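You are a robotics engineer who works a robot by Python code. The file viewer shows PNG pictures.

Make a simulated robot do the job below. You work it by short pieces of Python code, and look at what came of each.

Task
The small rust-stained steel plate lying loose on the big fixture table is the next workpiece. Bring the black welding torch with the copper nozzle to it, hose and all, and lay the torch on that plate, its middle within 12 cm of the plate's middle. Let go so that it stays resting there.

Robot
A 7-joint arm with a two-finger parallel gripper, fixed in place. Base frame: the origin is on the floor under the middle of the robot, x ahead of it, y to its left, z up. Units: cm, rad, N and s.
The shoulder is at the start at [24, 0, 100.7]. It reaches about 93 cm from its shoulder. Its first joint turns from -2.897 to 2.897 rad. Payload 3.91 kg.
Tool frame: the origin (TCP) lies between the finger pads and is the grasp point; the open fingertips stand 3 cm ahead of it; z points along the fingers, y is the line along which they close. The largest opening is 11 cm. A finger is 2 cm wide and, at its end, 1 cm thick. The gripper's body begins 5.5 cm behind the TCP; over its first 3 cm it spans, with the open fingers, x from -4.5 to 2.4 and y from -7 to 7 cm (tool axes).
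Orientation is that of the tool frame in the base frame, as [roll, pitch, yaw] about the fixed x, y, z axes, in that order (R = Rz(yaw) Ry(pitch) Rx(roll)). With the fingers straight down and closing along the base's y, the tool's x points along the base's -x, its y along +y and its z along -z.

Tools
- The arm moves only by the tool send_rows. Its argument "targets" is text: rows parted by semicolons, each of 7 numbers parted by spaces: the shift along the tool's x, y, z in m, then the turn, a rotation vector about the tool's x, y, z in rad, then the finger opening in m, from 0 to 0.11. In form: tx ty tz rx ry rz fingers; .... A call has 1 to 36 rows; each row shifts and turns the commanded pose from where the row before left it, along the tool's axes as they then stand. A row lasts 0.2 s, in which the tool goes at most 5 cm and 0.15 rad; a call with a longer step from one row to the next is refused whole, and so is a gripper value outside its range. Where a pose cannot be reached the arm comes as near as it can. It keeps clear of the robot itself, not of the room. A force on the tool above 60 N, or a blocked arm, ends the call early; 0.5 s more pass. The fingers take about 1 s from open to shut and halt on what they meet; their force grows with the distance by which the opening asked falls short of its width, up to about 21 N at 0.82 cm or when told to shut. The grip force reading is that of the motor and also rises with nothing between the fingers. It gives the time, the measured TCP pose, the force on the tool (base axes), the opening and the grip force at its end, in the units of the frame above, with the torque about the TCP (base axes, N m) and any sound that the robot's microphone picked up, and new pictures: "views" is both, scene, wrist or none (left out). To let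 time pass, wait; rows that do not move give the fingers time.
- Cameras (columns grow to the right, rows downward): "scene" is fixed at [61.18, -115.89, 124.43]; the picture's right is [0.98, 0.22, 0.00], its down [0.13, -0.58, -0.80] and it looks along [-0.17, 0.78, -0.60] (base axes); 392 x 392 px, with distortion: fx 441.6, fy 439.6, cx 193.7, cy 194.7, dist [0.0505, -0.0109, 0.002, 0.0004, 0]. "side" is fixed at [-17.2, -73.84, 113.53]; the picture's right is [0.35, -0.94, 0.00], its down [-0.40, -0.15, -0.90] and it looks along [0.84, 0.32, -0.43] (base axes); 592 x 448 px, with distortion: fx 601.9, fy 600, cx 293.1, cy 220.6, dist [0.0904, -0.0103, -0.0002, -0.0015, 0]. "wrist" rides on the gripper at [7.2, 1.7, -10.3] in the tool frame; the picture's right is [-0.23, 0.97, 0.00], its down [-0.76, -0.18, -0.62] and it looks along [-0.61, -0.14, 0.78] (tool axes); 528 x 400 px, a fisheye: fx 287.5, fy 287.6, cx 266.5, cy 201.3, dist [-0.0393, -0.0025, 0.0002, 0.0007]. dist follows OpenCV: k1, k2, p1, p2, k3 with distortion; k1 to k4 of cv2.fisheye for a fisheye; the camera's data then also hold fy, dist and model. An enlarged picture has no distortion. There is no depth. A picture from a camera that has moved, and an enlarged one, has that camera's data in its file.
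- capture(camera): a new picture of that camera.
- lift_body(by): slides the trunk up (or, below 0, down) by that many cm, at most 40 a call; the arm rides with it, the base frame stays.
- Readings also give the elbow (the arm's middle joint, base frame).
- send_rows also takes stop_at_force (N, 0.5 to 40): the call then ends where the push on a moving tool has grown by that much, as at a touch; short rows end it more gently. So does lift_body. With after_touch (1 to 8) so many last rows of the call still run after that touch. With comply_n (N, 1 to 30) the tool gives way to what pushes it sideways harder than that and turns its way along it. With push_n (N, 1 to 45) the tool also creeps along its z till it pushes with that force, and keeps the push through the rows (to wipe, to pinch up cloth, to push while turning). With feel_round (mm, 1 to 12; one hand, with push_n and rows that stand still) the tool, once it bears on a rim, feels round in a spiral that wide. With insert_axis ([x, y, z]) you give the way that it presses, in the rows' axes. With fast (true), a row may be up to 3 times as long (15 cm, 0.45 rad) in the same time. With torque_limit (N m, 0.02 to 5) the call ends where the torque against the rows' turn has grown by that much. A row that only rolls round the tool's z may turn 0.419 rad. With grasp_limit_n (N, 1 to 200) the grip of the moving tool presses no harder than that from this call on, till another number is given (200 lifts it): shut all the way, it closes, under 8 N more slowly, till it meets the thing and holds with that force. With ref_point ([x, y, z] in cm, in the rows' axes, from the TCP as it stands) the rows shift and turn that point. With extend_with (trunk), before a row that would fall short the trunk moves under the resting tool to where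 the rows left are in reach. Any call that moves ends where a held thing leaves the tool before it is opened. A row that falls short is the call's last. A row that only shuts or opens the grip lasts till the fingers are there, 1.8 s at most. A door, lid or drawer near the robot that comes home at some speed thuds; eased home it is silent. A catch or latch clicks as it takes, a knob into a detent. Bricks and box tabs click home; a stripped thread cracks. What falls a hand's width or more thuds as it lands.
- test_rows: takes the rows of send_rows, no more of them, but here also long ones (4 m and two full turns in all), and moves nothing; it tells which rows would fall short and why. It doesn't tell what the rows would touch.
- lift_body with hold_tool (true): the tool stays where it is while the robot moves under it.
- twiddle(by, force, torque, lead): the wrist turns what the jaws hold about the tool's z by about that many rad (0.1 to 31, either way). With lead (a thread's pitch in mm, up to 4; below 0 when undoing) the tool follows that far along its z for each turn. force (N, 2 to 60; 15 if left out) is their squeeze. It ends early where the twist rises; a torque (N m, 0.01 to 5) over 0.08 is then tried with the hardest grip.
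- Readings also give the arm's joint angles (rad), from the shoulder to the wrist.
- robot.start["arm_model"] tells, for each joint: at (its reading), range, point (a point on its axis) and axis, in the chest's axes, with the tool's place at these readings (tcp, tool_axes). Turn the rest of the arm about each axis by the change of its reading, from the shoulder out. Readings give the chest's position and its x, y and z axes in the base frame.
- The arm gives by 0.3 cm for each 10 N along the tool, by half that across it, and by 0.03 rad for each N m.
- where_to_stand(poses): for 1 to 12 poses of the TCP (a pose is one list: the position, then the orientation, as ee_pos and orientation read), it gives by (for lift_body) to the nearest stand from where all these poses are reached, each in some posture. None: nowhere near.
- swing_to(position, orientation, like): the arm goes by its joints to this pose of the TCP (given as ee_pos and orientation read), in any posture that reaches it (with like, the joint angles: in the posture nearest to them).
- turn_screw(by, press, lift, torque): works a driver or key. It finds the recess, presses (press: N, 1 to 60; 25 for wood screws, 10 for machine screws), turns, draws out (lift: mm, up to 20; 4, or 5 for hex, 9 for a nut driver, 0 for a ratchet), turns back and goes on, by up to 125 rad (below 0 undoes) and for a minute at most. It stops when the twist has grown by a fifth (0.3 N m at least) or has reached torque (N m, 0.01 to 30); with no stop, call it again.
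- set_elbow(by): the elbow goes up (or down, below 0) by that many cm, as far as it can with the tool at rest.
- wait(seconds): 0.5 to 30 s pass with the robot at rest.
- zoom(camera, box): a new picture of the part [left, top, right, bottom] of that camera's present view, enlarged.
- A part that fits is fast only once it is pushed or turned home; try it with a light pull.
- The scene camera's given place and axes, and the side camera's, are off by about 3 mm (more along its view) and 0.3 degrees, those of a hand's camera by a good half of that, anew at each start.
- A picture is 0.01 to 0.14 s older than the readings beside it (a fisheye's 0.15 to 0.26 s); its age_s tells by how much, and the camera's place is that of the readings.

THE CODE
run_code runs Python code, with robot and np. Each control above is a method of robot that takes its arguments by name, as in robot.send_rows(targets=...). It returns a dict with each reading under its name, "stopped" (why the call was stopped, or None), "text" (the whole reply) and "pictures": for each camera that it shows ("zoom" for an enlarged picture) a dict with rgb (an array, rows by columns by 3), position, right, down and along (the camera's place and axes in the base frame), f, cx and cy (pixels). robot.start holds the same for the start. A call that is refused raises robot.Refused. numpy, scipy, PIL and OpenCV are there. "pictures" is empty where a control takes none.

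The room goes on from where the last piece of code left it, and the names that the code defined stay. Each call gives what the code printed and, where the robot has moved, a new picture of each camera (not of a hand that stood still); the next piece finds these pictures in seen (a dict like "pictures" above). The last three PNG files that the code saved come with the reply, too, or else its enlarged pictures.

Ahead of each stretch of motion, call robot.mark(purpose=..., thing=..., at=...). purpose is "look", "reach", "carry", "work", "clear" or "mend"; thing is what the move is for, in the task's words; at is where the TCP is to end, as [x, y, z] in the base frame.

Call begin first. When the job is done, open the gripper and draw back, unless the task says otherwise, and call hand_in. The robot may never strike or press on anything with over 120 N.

Request:
begin()

```text
The code runs in /workdir/runs/start0.
t: 0.0
ee_pos: [43.16, -35.08, 92.85]
orientation: [3.141, -0.001, -3.14]
ft_force: [0.1, -0.7, 0.7]
moment: [-0.02, 0.01, 0.01]
finger_gap: 10.98
gripper_force: 0.1
joint angles: [0.0, 1.728, 1.306, 2.101, 1.299, 1.716, 0.998]
elbow: [59.68, -3.63, 107.14]
trunk travel left (down, up): [-52.2, 16.1]
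chest position: [13.95, -0.02, 100.72]
chest axes: [[1.0, 0.0, 0.0], [0.0, 1.0, 0.0], [0.0, 0.0, 1.0]]
at 0 s; pictures: scene, wrist, side
```

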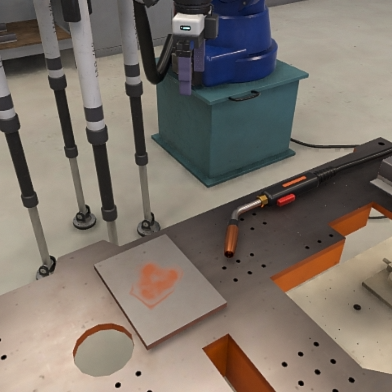

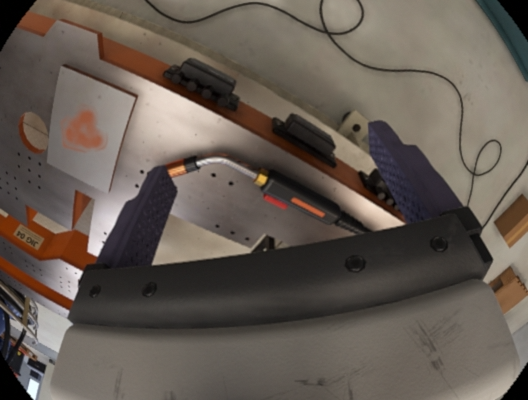

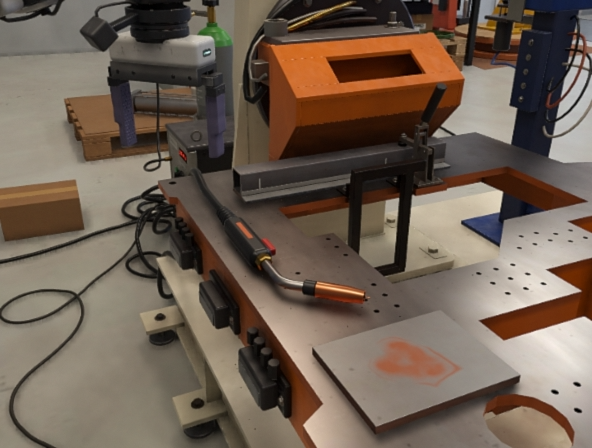

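```python
print(robot.start.keys())
print(robot.start['arm_model'])
for k,v in robot.start['pictures'].items():
    print(k,{a:b for a,b in v.items() if a!='rgb'})
from PIL import Image
for k in ['scene','side','wrist']:
    im=Image.fromarray(robot.start['pictures'][k]['rgb'])
    im.resize((im.width*2,im.height*2),Image.LANCZOS).save(k+'.png')
```

```text
dict_keys(['stopped', 'text', 't', 'ee_pos', 'orientation', 'ft_force', 'moment', 'finger_gap', 'gripper_force', 'joint angles', 'elbow', 'trunk travel left (down, up)', 'chest position', 'chest axes', 'pictures', 'arm_model'])
{'at': [0.00052, 1.72805, 1.30533, 2.10103, 1.29852, 1.71496, 0.99868], 'range': [[-2.86234, 2.86234], [-1.15192, 2.16421], [-2.56563, 2.56563], [0.03491, 2.56563], [-2.86234, 2.86234], [-2.00713, 2.00713], [-3.00197, 3.00197]], 'point': [[10.0, 0.0, 10.0], [10.0, 0.0, 0.0], [20.67, -0.01, 1.69], [45.41, -3.42, 6.55], [42.17, -14.73, 9.16], [29.06, -35.1, 12.69], [29.06, -35.11, 5.69]], 'axis': [[0.0, 0.0, -1.0], [-0.0005, -1.0, 0.0], [0.9877, -0.0005, 0.1567], [0.151, -0.2624, -0.9531], [-0.5354, -0.8322, 0.1443], [0.841, -0.5411, 0.0], [-0.0004, -0.0006, -1.0]], 'slides': [False, False, False, False, False, False, False], 'tcp': [29.06, -35.12, -7.81], 'tool_axes': [[-1.0, -0.0004, 0.0004], [-0.0004, 1.0, -0.0006], [-0.0004, -0.0006, -1.0]]}
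scene {'position': array([  61.18, -115.89,  124.43]), 'right': array([0.9762, 0.217 , 0.    ]), 'down': array([ 0.13  , -0.5846, -0.8009]), 'along': array([-0.1738,  0.7818, -0.5989]), 'f': 441.6, 'cx': 193.7, 'cy': 194.7, 'fy': 439.6, 'dist': array([ 0.0505, -0.0109,  0.002 ,  0.0004,  0.    ]), 'model': 'radial', 'age_s': 0.073}
wrist {'position': array([ 35.77, -33.39, 103.22]), 'right': array([ 0.226 ,  0.9741, -0.0018]), 'down': array([ 0.7625, -0.1758,  0.6226]), 'along': array([ 0.6063, -0.1421, -0.7825]), 'f': 287.5, 'cx': 266.5, 'cy': 201.3, 'fy': 287.6, 'dist': array([-0.0393, -0.0025,  0.0002,  0.0007]), 'model': 'fisheye', 'age_s': 0.183}
side {'position': array([-17.2 , -73.84, 113.53]), 'right': array([ 0.3531, -0.9356,  0.    ]), 'down': array([-0.4022, -0.1518, -0.9029]), 'along': array([ 0.8447,  0.3188, -0.4299]), 'f': 601.9, 'cx': 293.1, 'cy': 220.6, 'fy': 600.0, 'dist': array([ 0.0904, -0.0103, -0.0002, -0.0015,  0.    ]), 'model': 'radial', 'age_s': 0.094}
at 0 s; pictures: scene.png, side.png, wrist.png
```

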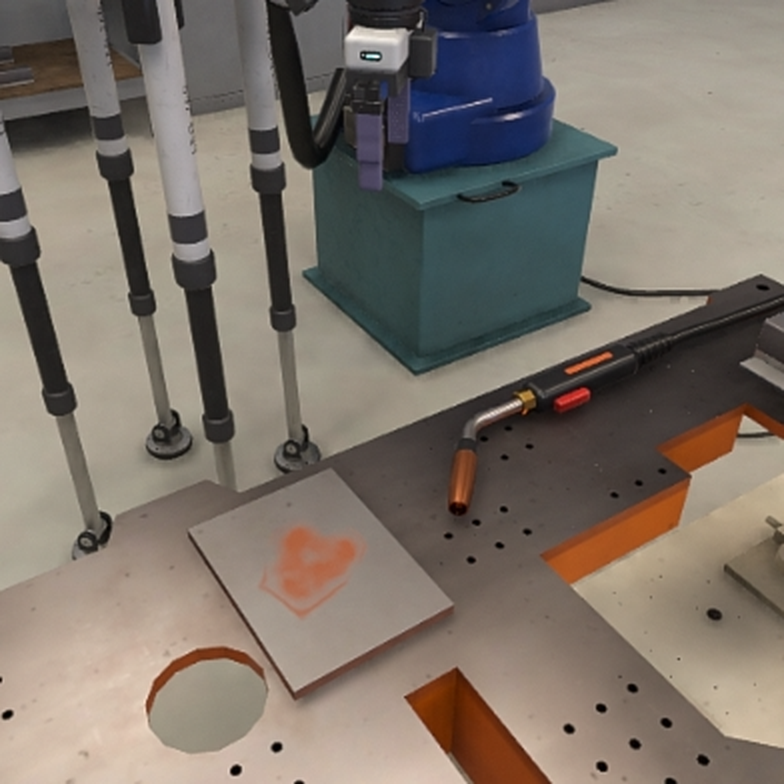

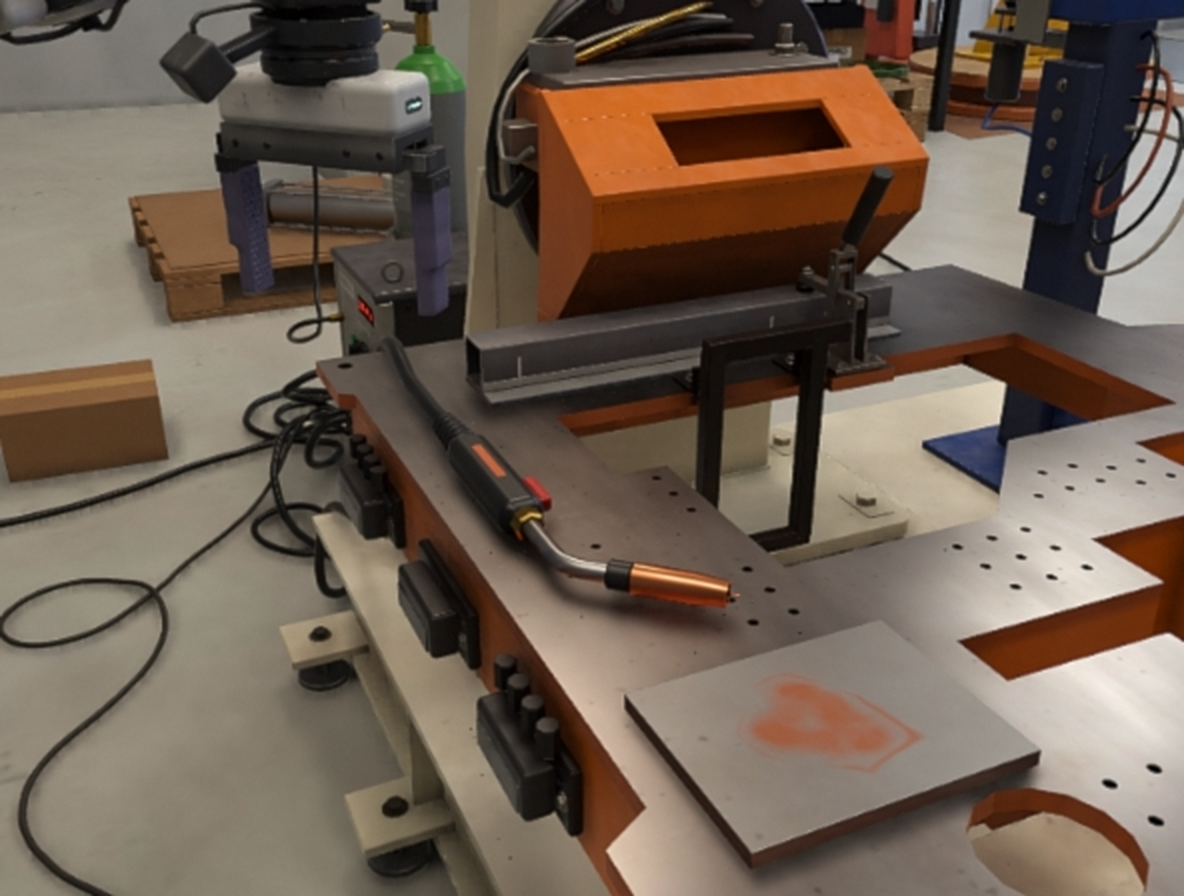

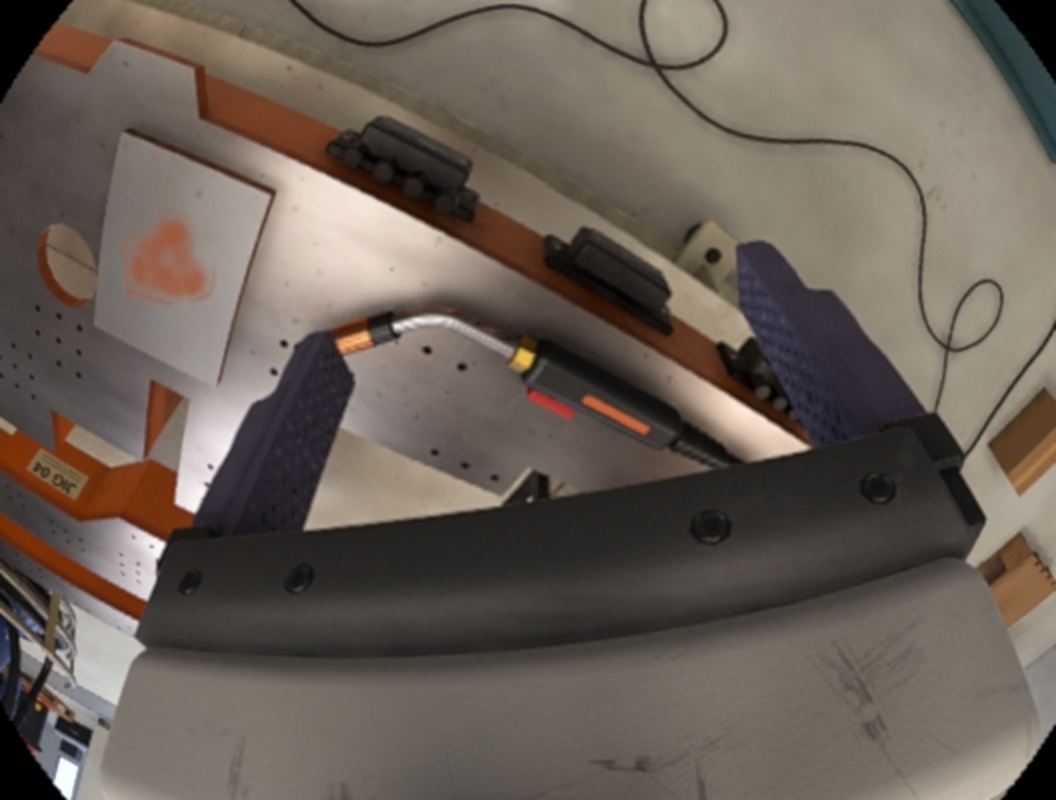

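```python
Z={}
def zm(name,cam,box):
    r=robot.zoom(camera=cam,box=box)
    p=r['pictures']['zoom']; Z[name]=p
    Image.fromarray(p['rgb']).save(name+'.png')
    print(name,p['rgb'].shape,{a:b for a,b in p.items() if a!='rgb'})
zm('sc_t','scene',[210,120,392,280])
zm('si_t','side',[150,140,390,340])
zm('wr_t','wrist',[140,110,400,280])
```

```text
sc_t (392, 392, 3) {'position': array([  61.18, -115.89,  124.43]), 'right': array([0.9762, 0.217 , 0.    ]), 'down': array([ 0.13  , -0.5846, -0.8009]), 'along': array([-0.1738,  0.7818, -0.5989]), 'f': 961.4, 'cx': -35.4, 'cy': 184.6, 'age_s': 0.073}
si_t (450, 592, 3) {'position': array([-17.2 , -73.84, 113.53]), 'right': array([ 0.3531, -0.9356,  0.    ]), 'down': array([-0.4022, -0.1518, -0.9029]), 'along': array([ 0.8447,  0.3188, -0.4299]), 'f': 1355.0, 'cx': 347.1, 'cy': 181.6, 'age_s': 0.094}
wr_t (528, 528, 3) {'position': array([ 35.77, -33.39, 103.22]), 'right': array([ 0.226 ,  0.9741, -0.0018]), 'down': array([ 0.7625, -0.1758,  0.6226]), 'along': array([ 0.6063, -0.1421, -0.7825]), 'f': 515.0, 'cx': 255.3, 'cy': 277.6, 'age_s': 0.183}
at 0 s; pictures: sc_t.png, si_t.png, wr_t.png
```

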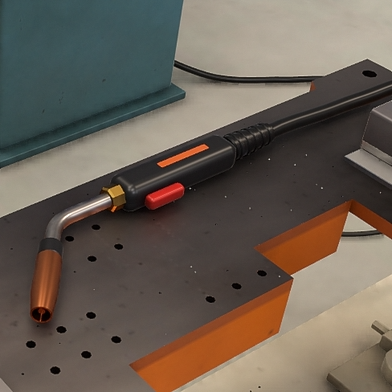

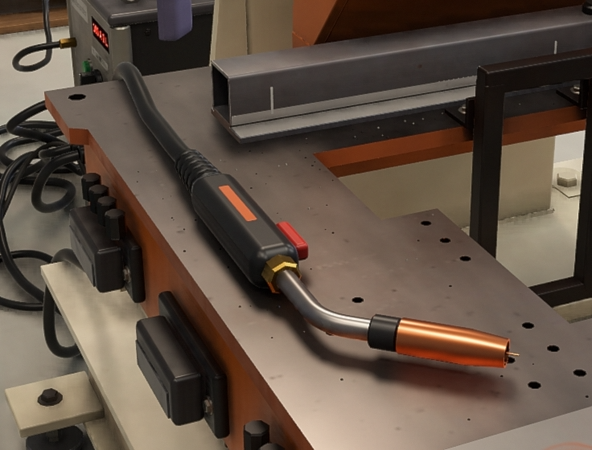

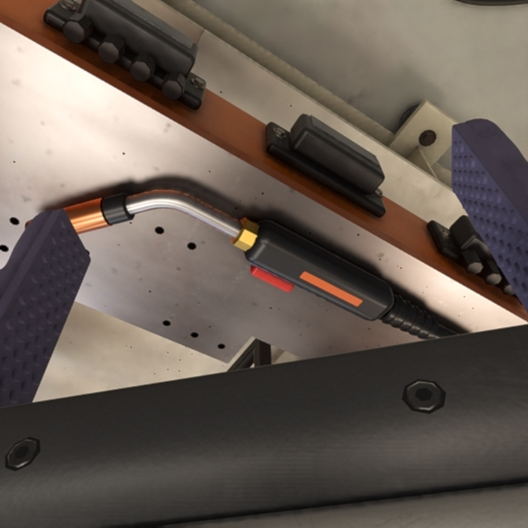

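```python
import cv2
P0=robot.start['pictures']
def ray(p,u,v):
    fx=p['f']; fy=p.get('fy',fx)
    K=np.array([[fx,0,p['cx']],[0,fy,p['cy']],[0,0,1.]])
    pt=np.array([[[u,v]]],float)
    if 'dist' in p:
        if p['model']=='fisheye': x,y=cv2.fisheye.undistortPoints(pt,K,np.array(p['dist'],float))[0,0]
        else: x,y=cv2.undistortPoints(pt,K,np.array(p['dist'],float))[0,0]
    else: x,y=(u-p['cx'])/fx,(v-p['cy'])/fy
    d=x*np.array(p['right'])+y*np.array(p['down'])+np.array(p['along'])
    return np.array(p['position'],float),d/np.linalg.norm(d)
def tri(*obs):
    A=np.zeros((3,3));b=np.zeros(3);rs=[]
    for p,u,v in obs:
        o,d=ray(p,u,v);M=np.eye(3)-np.outer(d,d);A+=M;b+=M@o;rs.append((o,M))
    x=np.linalg.solve(A,b)
    return x.round(2),[round(float(np.linalg.norm(M@(x-o))),2) for o,M in rs]
def onz(p,u,v,z):
    o,d=ray(p,u,v);return (o+d*(z-o[2])/d[2]).round(2)
def proj(p,X):
    X=np.atleast_2d(np.array(X,float))-np.array(p['position'])
    c=np.stack([X@p['right'],X@p['down'],X@p['along']],1)
    fx=p['f']; fy=p.get('fy',fx)
    K=np.array([[fx,0,p['cx']],[0,fy,p['cy']],[0,0,1.]])
    if 'dist' in p:
        if p['model']=='fisheye': return cv2.fisheye.projectPoints(c[None],np.zeros(3),np.zeros(3),K,np.array(p['dist'],float))[0].reshape(-1,2)
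        return cv2.projectPoints(c,np.zeros(3),np.zeros(3),K,np.array(p['dist'],float))[0].reshape(-1,2)
    return np.stack([fx*c[:,0]/c[:,2]+p['cx'],fy*c[:,1]/c[:,2]+p['cy']],1)
sc,si,wr=P0['scene'],P0['side'],P0['wrist']
h=lambda u,v:((u+.5)/2-.5,(v+.5)/2-.5)
print('plate')
C=[]
for a,b,c in [((331,468),(625,697),(274,194)),((454,605),(881,621),(218,384)),((296,692),(1040,752),(95,323)),((188,531),(753,853),(125,131))]:
    r=tri((sc,*h(*a)),(si,*h(*b)),(wr,*h(*c)));print(r);C.append(r[0])
C=np.array(C);print(C.mean(0))
a,b,c=Z['sc_t'],Z['si_t'],Z['wr_t']
print('label front',tri((a,160,165),(b,251,219),(c,302,276)))
print('label rear',tri((a,206,146),(b,224,187),(c,361,303)))
print('nut',tri((a,116,197),(b,280,272),(c,246,235)))
print('black ring',tri((a,50,246),(b,384,333),(c,116,210)))
print('tip',tri((a,41,314),(b,507,352)))
print('trigger',tri((a,166,192),(b,293,236),(c,272,280)))
print('handle rear',tri((a,228,150),(b,205,183),(c,388,302)))
print('hole',tri((a,369,73),(b,77,97)))
print('hole',tri((a,119,246),(b,357,299),(c,191,245)))
print('hole',tri((a,262,273),(b,426,223),(c,221,346)))
print('hole',tri((a,210,299),(b,466,259),(c,167,323)))
```

```text
plate
(array([ 41.74, -53.95,  66.16]), [0.24, 0.28, 0.16])
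(array([ 56.08, -67.83,  66.02]), [0.14, 0.21, 0.16])
(array([ 45.72, -78.54,  66.09]), [0.13, 0.12, 0.01])
(array([ 31.47, -64.73,  66.16]), [0.19, 0.14, 0.2])
[ 43.7525 -66.2625  66.1075]
label front (array([ 63.3 , -35.78,  68.49]), [0.2, 0.27, 0.09])
label rear (array([ 67.74, -31.28,  68.35]), [0.26, 0.39, 0.17])
nut (array([ 59.38, -39.75,  66.79]), [0.22, 0.2, 0.05])
black ring (array([ 54.21, -49.28,  67.19]), [0.42, 0.48, 0.12])
tip (array([ 54.74, -57.45,  66.89]), [0.16, 0.16])
trigger (array([ 64.18, -38.61,  67.24]), [0.29, 0.37, 0.11])
handle rear (array([ 70.12, -28.59,  66.69]), [0.07, 0.24, 0.29])
hole (array([86.91, -6.65, 65.25]), [0.39, 0.39])
hole (array([ 60.35, -45.15,  65.16]), [0.2, 0.22, 0.06])
hole (array([ 73.52, -46.02,  65.06]), [0.22, 0.27, 0.07])
hole (array([ 68.99, -50.54,  65.05]), [0.22, 0.31, 0.15])
at 0 s; pictures: none, as the robot has not moved
```

```python
zm('si_h','side',[100,120,260,290])
zm('sc_h','scene',[255,160,335,220])
zm('wr_h','wrist',[245,155,365,245])
```

```text
si_h (450, 592, 3) {'position': array([-17.2 , -73.84, 113.53]), 'right': array([ 0.3531, -0.9356,  0.    ]), 'down': array([-0.4022, -0.1518, -0.9029]), 'along': array([ 0.8447,  0.3188, -0.4299]), 'f': 1594.2, 'cx': 592.5, 'cy': 266.3, 'age_s': 0.094}
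sc_h (392, 392, 3) {'position': array([  61.18, -115.89,  124.43]), 'right': array([0.9762, 0.217 , 0.    ]), 'down': array([ 0.13  , -0.5846, -0.8009]), 'along': array([-0.1738,  0.7818, -0.5989]), 'f': 2180.7, 'cx': -302.2, 'cy': 219.4, 'age_s': 0.073}
wr_h (528, 528, 3) {'position': array([ 35.77, -33.39, 103.22]), 'right': array([ 0.226 ,  0.9741, -0.0018]), 'down': array([ 0.7625, -0.1758,  0.6226]), 'along': array([ 0.6063, -0.1421, -0.7825]), 'f': 1205.9, 'cx': 91.1, 'cy': 269.8, 'age_s': 0.183}
at 0 s; pictures: si_h.png, sc_h.png, wr_h.png
```

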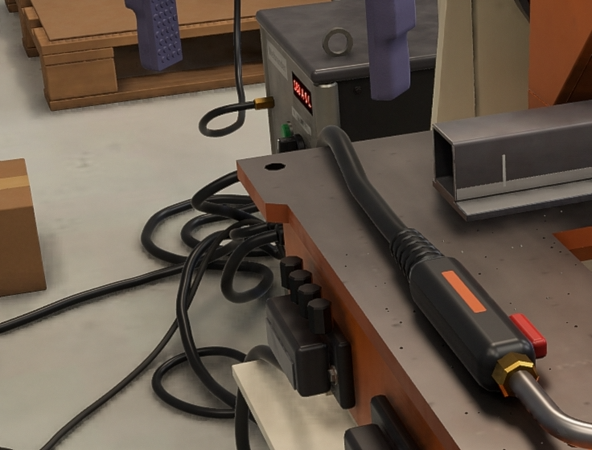

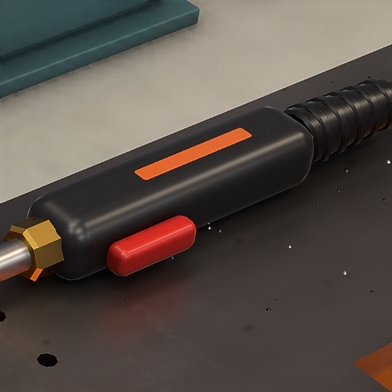

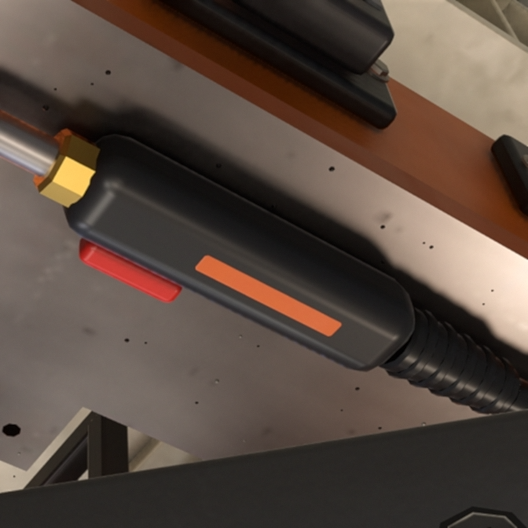

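```python
a,b,c=Z['sc_h'],Z['si_h'],Z['wr_h']
L=[tri((a,134,170),(b,473,313),(c,205,255)),tri((a,142,180),(b,487,309),(c,194,269)),tri((a,243,127),(b,441,273),(c,342,323)),tri((a,253,136),(b,453,270),(c,332,337))]
for l in L: print(l)
Lp=np.array([l[0] for l in L]); O=Lp.mean(0); U=(Lp[2]+Lp[3]-Lp[0]-Lp[1]); U[2]=0; U/=np.linalg.norm(U); V=np.array([U[1],-U[0],0]); print(O,U,np.degrees(np.arctan2(U[1],U[0])))
def uv(X): X=np.array(X); return np.round([(X-O)@U,(X-O)@V,X[2]],2)
print('trig front',uv(tri((a,112,250),(b,541,343),(c,82,256))[0]))
print('trig rear',uv(tri((a,190,218),(b,517,315),(c,174,298))[0]))
print('nut',uv(tri((a,38,249),(b,514,373),(c,68,171))[0]))
for n,X in [('ring',[54.21,-49.28,67.19]),('tip',[54.74,-57.45,66.89]),('rear',[70.12,-28.59,66.69]),('plate',C.mean(0))]: print(n,uv(X))
for x in C: print('pc',uv(x))
print('hose',[ (onz(b,*p,66),uv(onz(b,*p,66))) for p in [(400,236),(365,190),(345,150),(332,133)]])
print('hose sc',[ (onz(Z['sc_t'],*p,66),uv(onz(Z['sc_t'],*p,66))) for p in [(275,129),(330,111),(390,90)]])
print('angle corner',uv(onz(b,465,222,65)),uv(onz(b,434,185,65)))
print('table edge',[uv(onz(b,*p,65)) for p in [(237,160),(430,131),(288,205),(455,440)]])
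print('handle silhouettes',uv(onz(c,260,205,65.6)),uv(onz(c,260,322,67.8)),uv(onz(a,160,147,68)),uv(onz(a,240,208,65.4)))
zm('si_all','side',[0,100,300,448])
zm('sc_p','scene',[60,200,260,392])
```

```text
(array([ 62.93, -35.51,  68.45]), [0.25, 0.28, 0.04])
(array([ 63.41, -36.14,  68.52]), [0.18, 0.28, 0.15])
(array([ 67.53, -31.01,  68.36]), [0.31, 0.32, 0.08])
(array([ 68.07, -31.55,  68.39]), [0.23, 0.34, 0.15])
[ 65.485  -33.5525  68.43  ] [0.71362701 0.70052587 0.        ] 44.46920959832738
trig front [-6.74  2.65 67.46]
trig rear [-2.47  2.67 67.38]
nut [-8.8   0.15 66.8 ]
ring [-19.06   3.33  67.19]
tip [-24.41   9.53  66.89]
rear [ 6.78 -0.29 66.69]
plate [-38.42   8.12  66.11]
pc [-31.23  -2.08  66.16]
pc [-30.72  17.87  66.02]
pc [-45.62  18.26  66.09]
pc [-46.11  -1.58  66.16]
hose [(array([ 76.04, -23.79,  66.  ]), array([14.37,  0.43, 66.  ])), (array([ 82.8 , -17.35,  66.  ]), array([23.71,  0.57, 66.  ])), (array([ 89.76, -11.8 ,  66.  ]), array([32.56,  1.48, 66.  ])), (array([92.86, -8.88, 66.  ]), array([36.82,  1.57, 66.  ]))]
hose sc [(array([ 75.33, -22.24,  66.  ]), array([14.95, -1.18, 66.  ])), (array([ 81.53, -17.09,  66.  ]), array([22.98, -0.51, 66.  ])), (array([ 88.74, -10.81,  66.  ]), array([3.253e+01, 6.000e-02, 6.600e+01]))]
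angle corner [16.99  6.29 65.  ] [24.82  6.5  65.  ]
table edge [array([36.47, -6.63, 65.  ]), array([36.49, 10.07, 65.  ]), array([25.54, -5.09, 65.  ]), array([-12.08,  -4.7 ,  65.  ])]
handle silhouettes [-1.33 -1.77 65.6 ] [ 0.91  1.53 67.8 ] [-0.21 -1.88 68.  ] [ 2.41  1.07 65.4 ]
si_all (450, 592, 3) {'position': array([-17.2 , -73.84, 113.53]), 'right': array([ 0.3531, -0.9356,  0.    ]), 'down': array([-0.4022, -0.1518, -0.9029]), 'along': array([ 0.8447,  0.3188, -0.4299]), 'f': 783.8, 'cx': 389.9, 'cy': 156.8, 'age_s': 0.094}
sc_p (392, 392, 3) {'position': array([  61.18, -115.89,  124.43]), 'right': array([0.9762, 0.217 , 0.    ]), 'down': array([ 0.13  , -0.5846, -0.8009]), 'along': array([-0.1738,  0.7818, -0.5989]), 'f': 868.2, 'cx': 261.7, 'cy': 2.2, 'age_s': 0.073}
at 0 s; pictures: si_all.png, sc_p.png
```

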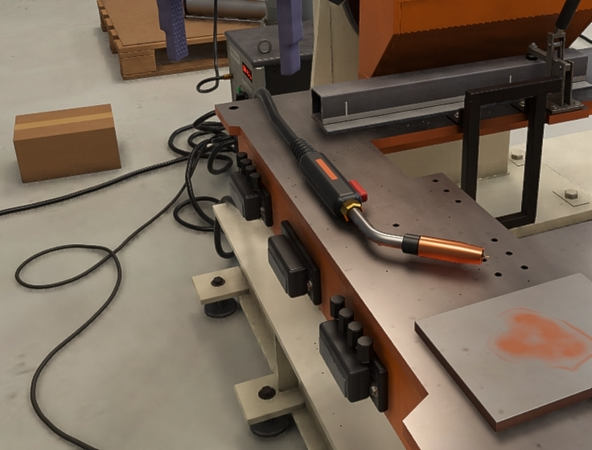

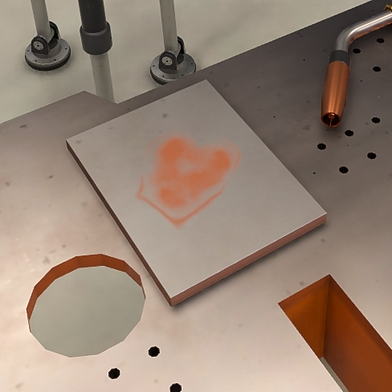

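```python
from scipy.spatial.transform import Rotation as Rot, Slerp
from scipy.interpolate import CubicSpline
def Rof(r): return Rot.from_euler('xyz',r['orientation'])
def rows_from(p,R,poses):
    out=[];p=np.array(p,float)
    for q,Q,g in poses:
        d=R.inv().apply(np.array(q)-p)/100; w=(R.inv()*Q).as_rotvec()
        out.append(' '.join('%.5f'%x for x in [*d,*w,g])); p=np.array(q,float);R=Q
    return '; '.join(out)
def bez(pts,t):
    pts=[np.array(p,float) for p in pts]
    while len(pts)>1: pts=[(1-t)*a+t*b for a,b in zip(pts[:-1],pts[1:])]
    return pts[0]
def ss(t): t=min(max(t,0),1); return t*t*(3-2*t)
def show(r): print(r['text'])
Rg=Rot.from_matrix(np.stack([-U,-V,[0,0,-1]],1)); print(Rg.as_euler('xyz'),np.linalg.det(np.stack([-U,-V,[0,0,-1]],1)))
G=O+0.5*U-0.05*V; G[2]=68.55
r=robot.start; p0=np.array(r['ee_pos']); R0=Rof(r)
pre=G+[0,0,7]
sl=Slerp([0,1],Rot.concatenate([R0,Rg]))
N=13
poses=[(bez([p0,[pre[0],pre[1],90],pre],ss(i/N)),sl(ss(i/(N-2))),0.11-0.035*ss(i/(N-3))) for i in range(1,N+1)]
rows1=rows_from(p0,R0,poses)
print(np.abs(np.array([[float(x) for x in s.split()] for s in rows1.split(';')])).max(0))
T=G-35*U+4.5*V
print(robot.test_rows(targets=rows_from(p0,R0,poses+[(G,Rg,.075),(G+[0,0,5],Rg,.04),((G+T)/2+[0,0,5],Rg,.04),(T+[0,0,5],Rg,.04),(T+[0,0,1.1],Rg,.04),(T+[0,0,15],Rg,.07)]))['text'])
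```

```text
[-3.14159265  0.         -2.36545853] 1.0
[3.3840e-02 9.1600e-03 2.3400e-02 1.3000e-04 1.0000e-04 1.0533e-01
 1.0902e-01]
every row is in reach
at 0 s; pictures: scene, wrist, side
```

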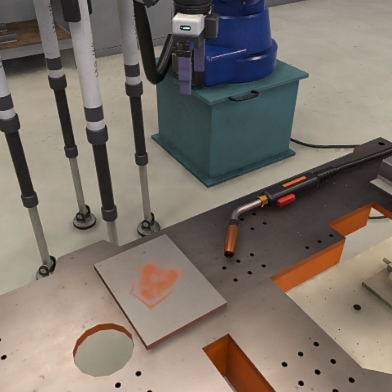

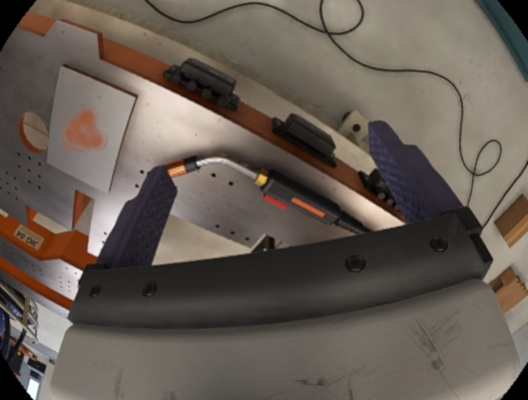

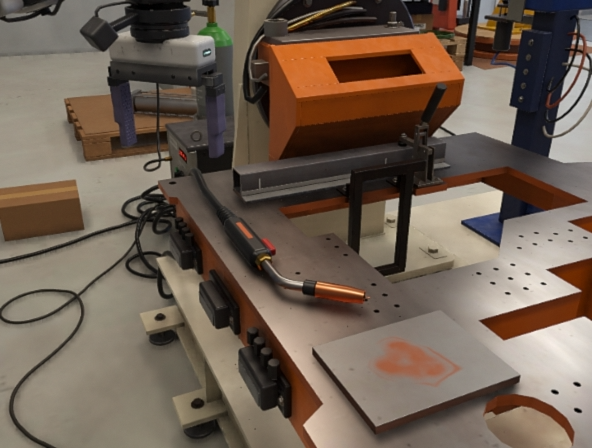

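```python
robot.mark(purpose='reach',thing='black welding torch',at=[float(x) for x in G])
r=robot.send_rows(targets=rows1); show(r); print(pre)
zm('wr_2','wrist',[170,90,390,290])
zm('si_2','side',[160,110,330,290])
zm('sc_2','scene',[235,100,355,220])
```

```text
t: 3.1
ee_pos: [65.81, -33.06, 75.6]
orientation: [-3.141, 0.002, -2.371]
ft_force: [0.1, 0.4, -0.4]
moment: [-0.01, -0.03, -0.03]
finger_gap: 7.56
gripper_force: 0.0
joint angles: [-0.168, 1.51, 1.628, 1.67, 1.637, 1.518, 0.862]
elbow: [60.01, 2.73, 98.28]
joints allow a turn about the tool's z of: [2.094, -4.014]
trunk travel left (down, up): [-52.2, 16.1]
chest position: [13.95, -0.02, 100.77]
chest axes: [[1.0, 0.0, 0.0], [0.0, 1.0, 0.0], [0.0, 0.0, 1.0]]
[ 65.80678721 -33.16655572  75.55      ]
wr_2 (528, 528, 3) {'position': array([ 59.31, -37.14,  85.93]), 'right': array([-0.5156,  0.8568,  0.0012]), 'down': array([0.6721, 0.4035, 0.6209]), 'along': array([ 0.5314,  0.321 , -0.7839]), 'f': 609.2, 'cx': 227.3, 'cy': 293.9, 'age_s': 0.189}
si_2 (450, 592, 3) {'position': array([-17.2 , -73.84, 113.53]), 'right': array([ 0.3531, -0.9356,  0.    ]), 'down': array([-0.4022, -0.1518, -0.9029]), 'along': array([ 0.8447,  0.3188, -0.4299]), 'f': 1505.6, 'cx': 415.3, 'cy': 276.5, 'age_s': 0.067}
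sc_2 (392, 392, 3) {'position': array([  61.18, -115.89,  124.43]), 'right': array([0.9762, 0.217 , 0.    ]), 'down': array([ 0.13  , -0.5846, -0.8009]), 'along': array([-0.1738,  0.7818, -0.5989]), 'f': 1438.6, 'cx': -132.2, 'cy': 309.3, 'age_s': 0.046}
at 3 s; pictures: scene, wrist, side, wr_2.png, si_2.png, sc_2.png
```

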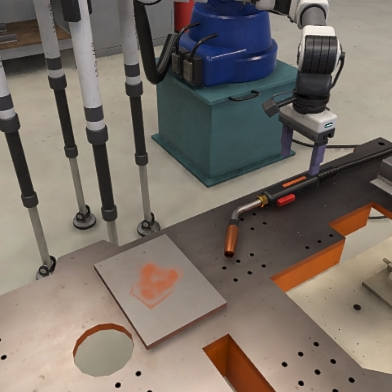

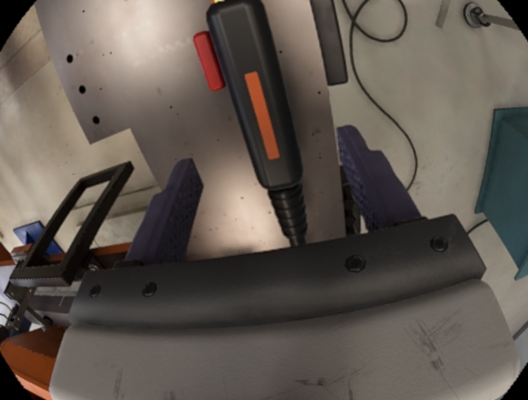

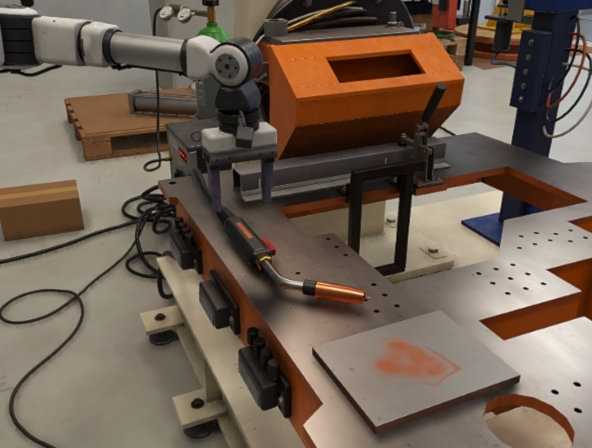

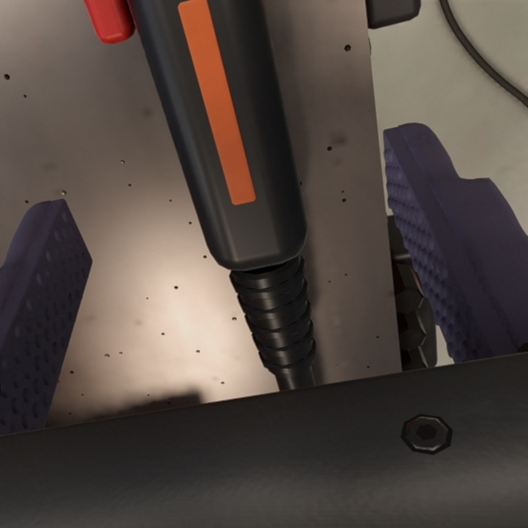

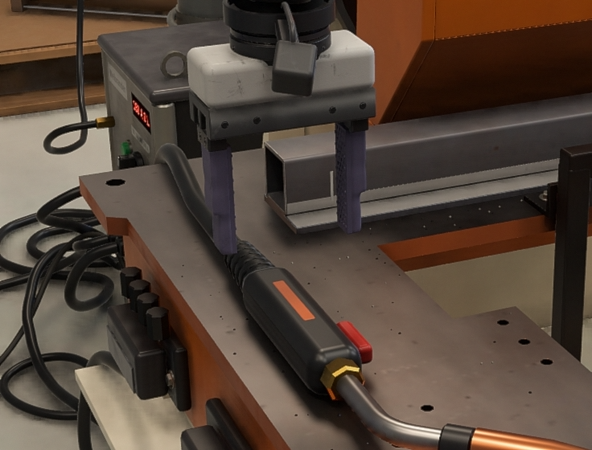

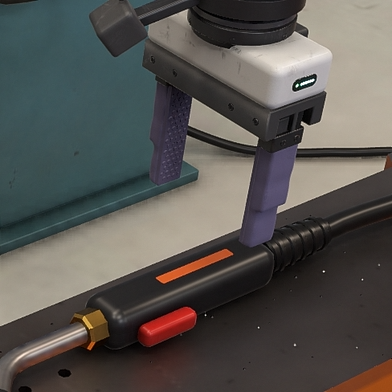

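```python
w=Z['wr_2']; w0=Z['wr_h']
for p,q in [((233,205),(332,337)),((256,201),(342,323)),((177,3),(194,269))]:
    t=tri((w,*p),(w0,*q)); print(uv(t[0]),t[1],uv(onz(w,*p,68.43)))
print('trigger rear',uv(onz(w,118,42,67.4)))
print('tcp',uv(r['ee_pos']))
# finger tips as the fixed cameras see them
Rm=Rof(r);p=np.array(r['ee_pos'])
for s in (1,-1):
    X=[p+Rm.apply([x,s*y,3]) for x in (1,-1) for y in (3.78,4.78)]
    print(proj(Z['sc_2'],X).round(0).tolist(),proj(Z['si_2'],X).round(0).tolist())
```

```text
[ 3.29  0.38 68.22] [0.16, 0.16] [ 2.99  0.38 68.43]
[ 3.24 -0.38 68.21] [0.09, 0.09] [ 3.01 -0.38 68.43]
[-3.27  0.36 68.56] [0.11, 0.11] [-3.34  0.44 68.43]
trigger rear [-2.52  2.54 67.4 ]
tcp [ 0.58 -0.12 75.6 ]
[[159.0, 192.0], [149.0, 185.0], [182.0, 184.0], [172.0, 177.0]] [[233.0, 252.0], [219.0, 255.0], [224.0, 241.0], [210.0, 243.0]]
[[237.0, 246.0], [248.0, 253.0], [260.0, 236.0], [271.0, 244.0]] [[341.0, 234.0], [355.0, 231.0], [331.0, 223.0], [344.0, 220.0]]
at 3 s; pictures: none, as the robot has not moved
```

```python
G2=G.copy(); G2[2]=68.5
N=6
poses=[(pre+(G2-pre)*ss(i/N),Rg,0.075) for i in range(1,N+1)]+[(G2,Rg,0.0)]
r=robot.send_rows(targets=rows_from(pre,Rg,poses)); show(r)
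zm('wr_3','wrist',[130,40,430,290])
zm('si_3','side',[190,170,330,290])
zm('sc_3','scene',[245,130,345,230])
```

```text
t: 5.6
ee_pos: [65.64, -33.29, 68.63]
orientation: [-3.141, 0.0, -2.371]
ft_force: [0.4, -0.1, -0.2]
moment: [-0.06, -0.04, -0.02]
finger_gap: 3.81
gripper_force: 20.5
joint angles: [-0.15, 1.424, 1.728, 1.627, 1.726, 1.424, 0.871]
elbow: [59.9, 1.83, 94.7]
joints allow a turn about the tool's z of: [2.094, -4.189]
trunk travel left (down, up): [-52.2, 16.1]
chest position: [13.95, -0.02, 100.76]
chest axes: [[1.0, 0.0, 0.0], [0.0, 1.0, 0.0], [0.0, 0.0, 1.0]]
wr_3 (528, 528, 3) {'position': array([ 59.19, -37.08,  78.97]), 'right': array([-5.167e-01,  8.562e-01, -3.000e-04]), 'down': array([0.6698, 0.4044, 0.6228]), 'along': array([ 0.5333,  0.3216, -0.7824]), 'f': 385.7, 'cx': 232.9, 'cy': 338.2, 'age_s': 0.171}
si_3 (450, 592, 3) {'position': array([-17.2 , -73.84, 113.53]), 'right': array([ 0.3531, -0.9356,  0.    ]), 'down': array([-0.4022, -0.1518, -0.9029]), 'along': array([ 0.8447,  0.3188, -0.4299]), 'f': 2255.9, 'cx': 419.5, 'cy': 189.9, 'age_s': 0.049}
sc_3 (392, 392, 3) {'position': array([  61.18, -115.89,  124.43]), 'right': array([0.9762, 0.217 , 0.    ]), 'down': array([ 0.13  , -0.5846, -0.8009]), 'along': array([-0.1738,  0.7818, -0.5989]), 'f': 1725.1, 'cx': -197.9, 'cy': 253.5, 'age_s': 0.095}
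at 6 s; pictures: scene, wrist, side, wr_3.png, si_3.png, sc_3.png
```

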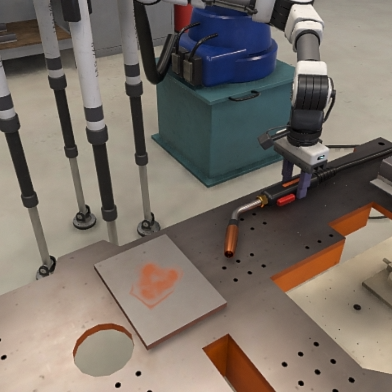

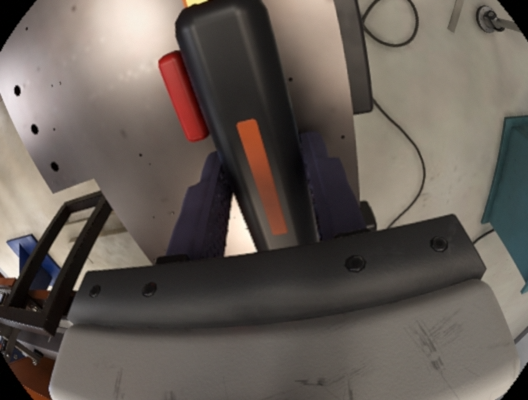

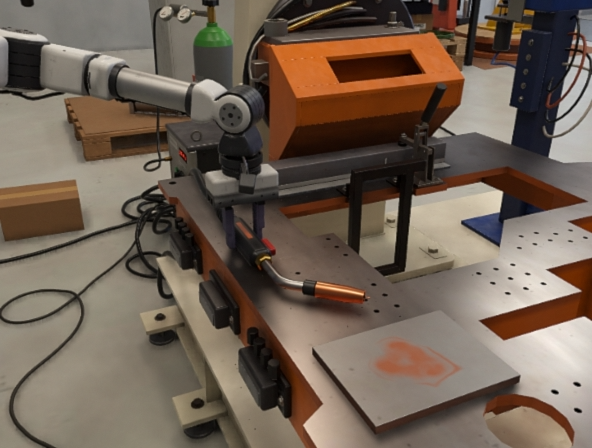

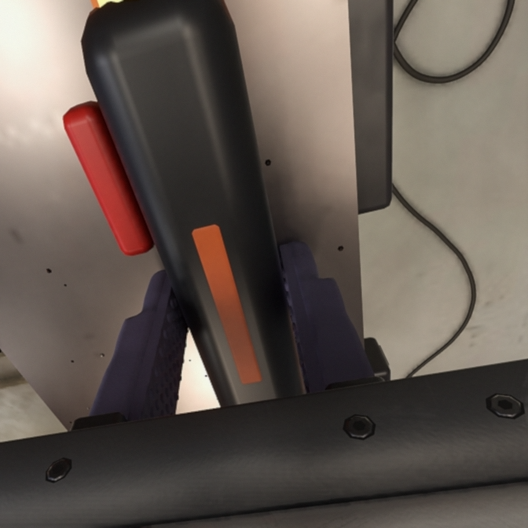

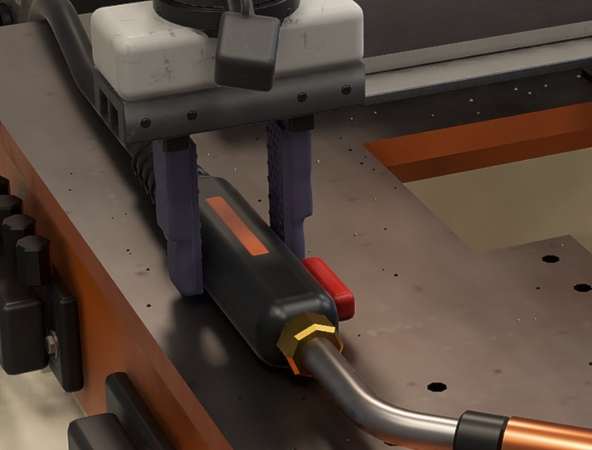

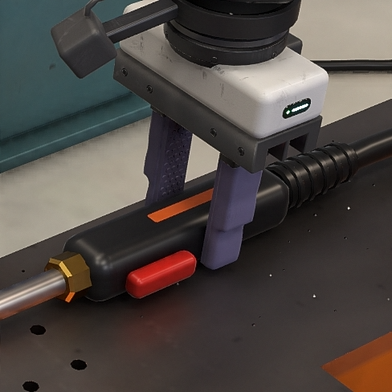

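```python
T=G2-36.5*U+4.5*V; T[2]=G2[2]+1.1
robot.mark(purpose='carry',thing='black welding torch',at=[float(x) for x in T])
A1=G2-5*U+0.6*V+[0,0,5.5]
N=7
poses=[(bez([G2,G2+[0,0,4.5],A1],ss(i/N)),Rg,0.0) for i in range(1,N+1)]
r=robot.send_rows(targets=rows_from(G2,Rg,poses)); show(r)
zm('wr_4','wrist',[130,40,430,290])
zm('si_4','side',[140,130,400,340])
zm('sc_4','scene',[190,100,392,280])
```

```text
t: 7.4
ee_pos: [62.67, -37.09, 74.01]
orientation: [3.138, -0.004, -2.368]
ft_force: [3.5, 4.1, -7.3]
moment: [-0.06, 0.15, 0.02]
finger_gap: 3.79
gripper_force: 21.0
joint angles: [-0.066, 1.492, 1.655, 1.655, 1.653, 1.496, 0.775]
elbow: [60.16, -1.08, 97.4]
joints allow a turn about the tool's z of: [2.094, -3.84]
trunk travel left (down, up): [-52.2, 16.1]
chest position: [14.0, -0.03, 100.75]
chest axes: [[1.0, 0.0, -0.0007], [0.0, 1.0, 0.0001], [0.0007, -0.0001, 1.0]]
wr_4 (528, 528, 3) {'position': array([ 56.36, -41.03,  84.27]), 'right': array([-0.5163,  0.8563,  0.0034]), 'down': array([0.6726, 0.4031, 0.6206]), 'along': array([ 0.5301,  0.3227, -0.7841]), 'f': 385.7, 'cx': 232.9, 'cy': 338.2, 'age_s': 0.175}
si_4 (450, 592, 3) {'position': array([-17.2 , -73.84, 113.53]), 'right': array([ 0.3531, -0.9356,  0.    ]), 'down': array([-0.4022, -0.1518, -0.9029]), 'along': array([ 0.8447,  0.3188, -0.4299]), 'f': 1290.9, 'cx': 344.6, 'cy': 194.3, 'age_s': 0.053}
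sc_4 (392, 392, 3) {'position': array([  61.18, -115.89,  124.43]), 'right': array([0.9762, 0.217 , 0.    ]), 'down': array([ 0.13  , -0.5846, -0.8009]), 'along': array([-0.1738,  0.7818, -0.5989]), 'f': 865.4, 'cx': 7.2, 'cy': 205.4, 'age_s': 0.099}
at 7 s; pictures: scene, wrist, side, wr_4.png, si_4.png, sc_4.png
```

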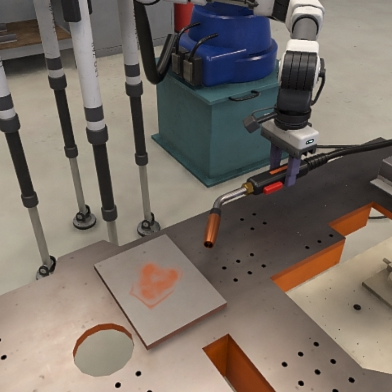

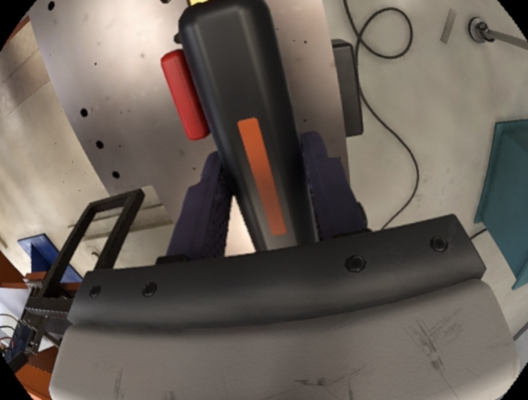

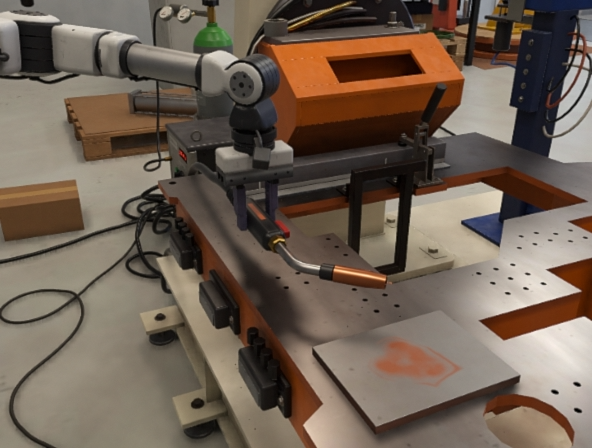

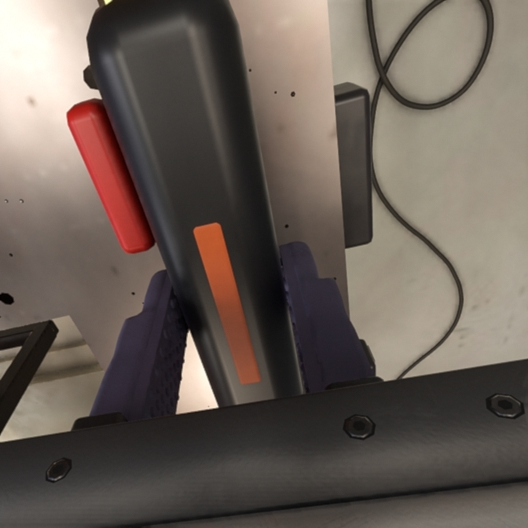

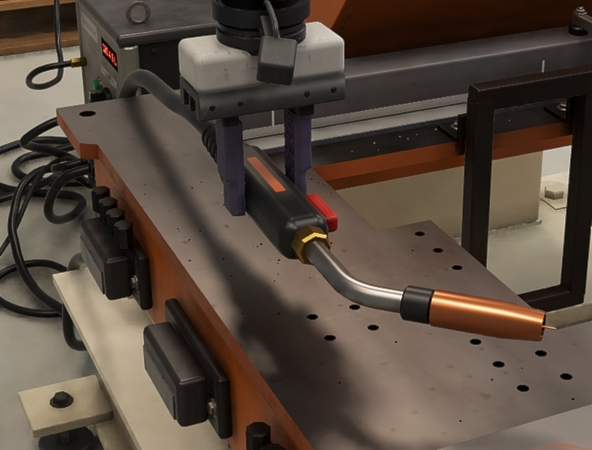

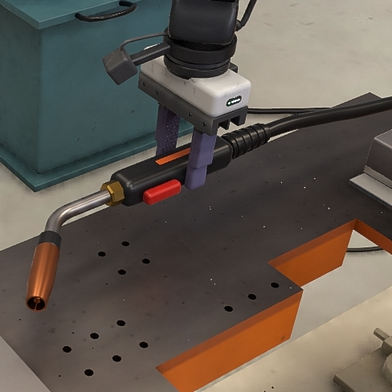

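```python
T=G2-35.8*U+4.5*V; T[2]=G2[2]+1.1
robot.mark(purpose='carry',thing='black welding torch',at=[float(x) for x in T])
A2=T-0.6*U+[0,0,2.0]
N=20
def trap(t,a=0.25):
    v=1/(1-a)
    return v*t*t/(2*a) if t<a else (1-v*(1-t)**2/(2*a) if t>1-a else v*(t-a/2))
mid=A2+5*U; mid[2]=A1[2]+0.5
poses=[(bez([A1,(A1*0.6+mid*0.4),mid,A2],trap(i/N)),Rg,0.0) for i in range(1,N+1)]
r=robot.send_rows(targets=rows_from(A1,Rg,poses)); show(r); print(A2,uv(r['ee_pos']))
zm('wr_5','wrist',[130,40,430,290])
zm('si_5','side',[140,130,592,448])
zm('sc_5','scene',[40,140,300,392])
```

```text
t: 11.8
ee_pos: [43.07, -61.79, 71.54]
orientation: [-3.14, 0.005, -2.363]
ft_force: [4.7, 5.5, -6.5]
moment: [0.09, -0.08, 0.09]
finger_gap: 3.79
gripper_force: 21.3
joint angles: [0.726, 1.449, 1.623, 1.086, 1.658, 1.471, 0.543]
elbow: [48.07, -26.15, 96.11]
joints allow a turn about the tool's z of: [2.443, -3.491]
trunk travel left (down, up): [-52.2, 16.1]
chest position: [13.99, -0.03, 100.73]
chest axes: [[1.0, 0.0, -0.0006], [0.0, 1.0, 0.0002], [0.0006, -0.0002, 1.0]]
[ 42.98313043 -61.87701881  71.6       ] [-35.78   4.45  71.54]
wr_5 (528, 528, 3) {'position': array([ 36.65, -65.72,  81.89]), 'right': array([-5.225e-01,  8.526e-01, -3.000e-04]), 'down': array([0.6633, 0.4066, 0.6283]), 'along': array([ 0.5358,  0.3281, -0.7781]), 'f': 385.7, 'cx': 232.9, 'cy': 338.2, 'age_s': 0.174}
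si_5 (450, 592, 3) {'position': array([-17.2 , -73.84, 113.53]), 'right': array([ 0.3531, -0.9356,  0.    ]), 'down': array([-0.4022, -0.1518, -0.9029]), 'along': array([ 0.8447,  0.3188, -0.4299]), 'f': 800.6, 'cx': 202.0, 'cy': 147.3, 'age_s': 0.073}
sc_5 (392, 392, 3) {'position': array([  61.18, -115.89,  124.43]), 'right': array([0.9762, 0.217 , 0.    ]), 'down': array([ 0.13  , -0.5846, -0.8009]), 'along': array([-0.1738,  0.7818, -0.5989]), 'f': 668.9, 'cx': 231.4, 'cy': 91.6, 'age_s': 0.066}
at 13 s; pictures: scene, wrist, side, wr_5.png, si_5.png, sc_5.png
```

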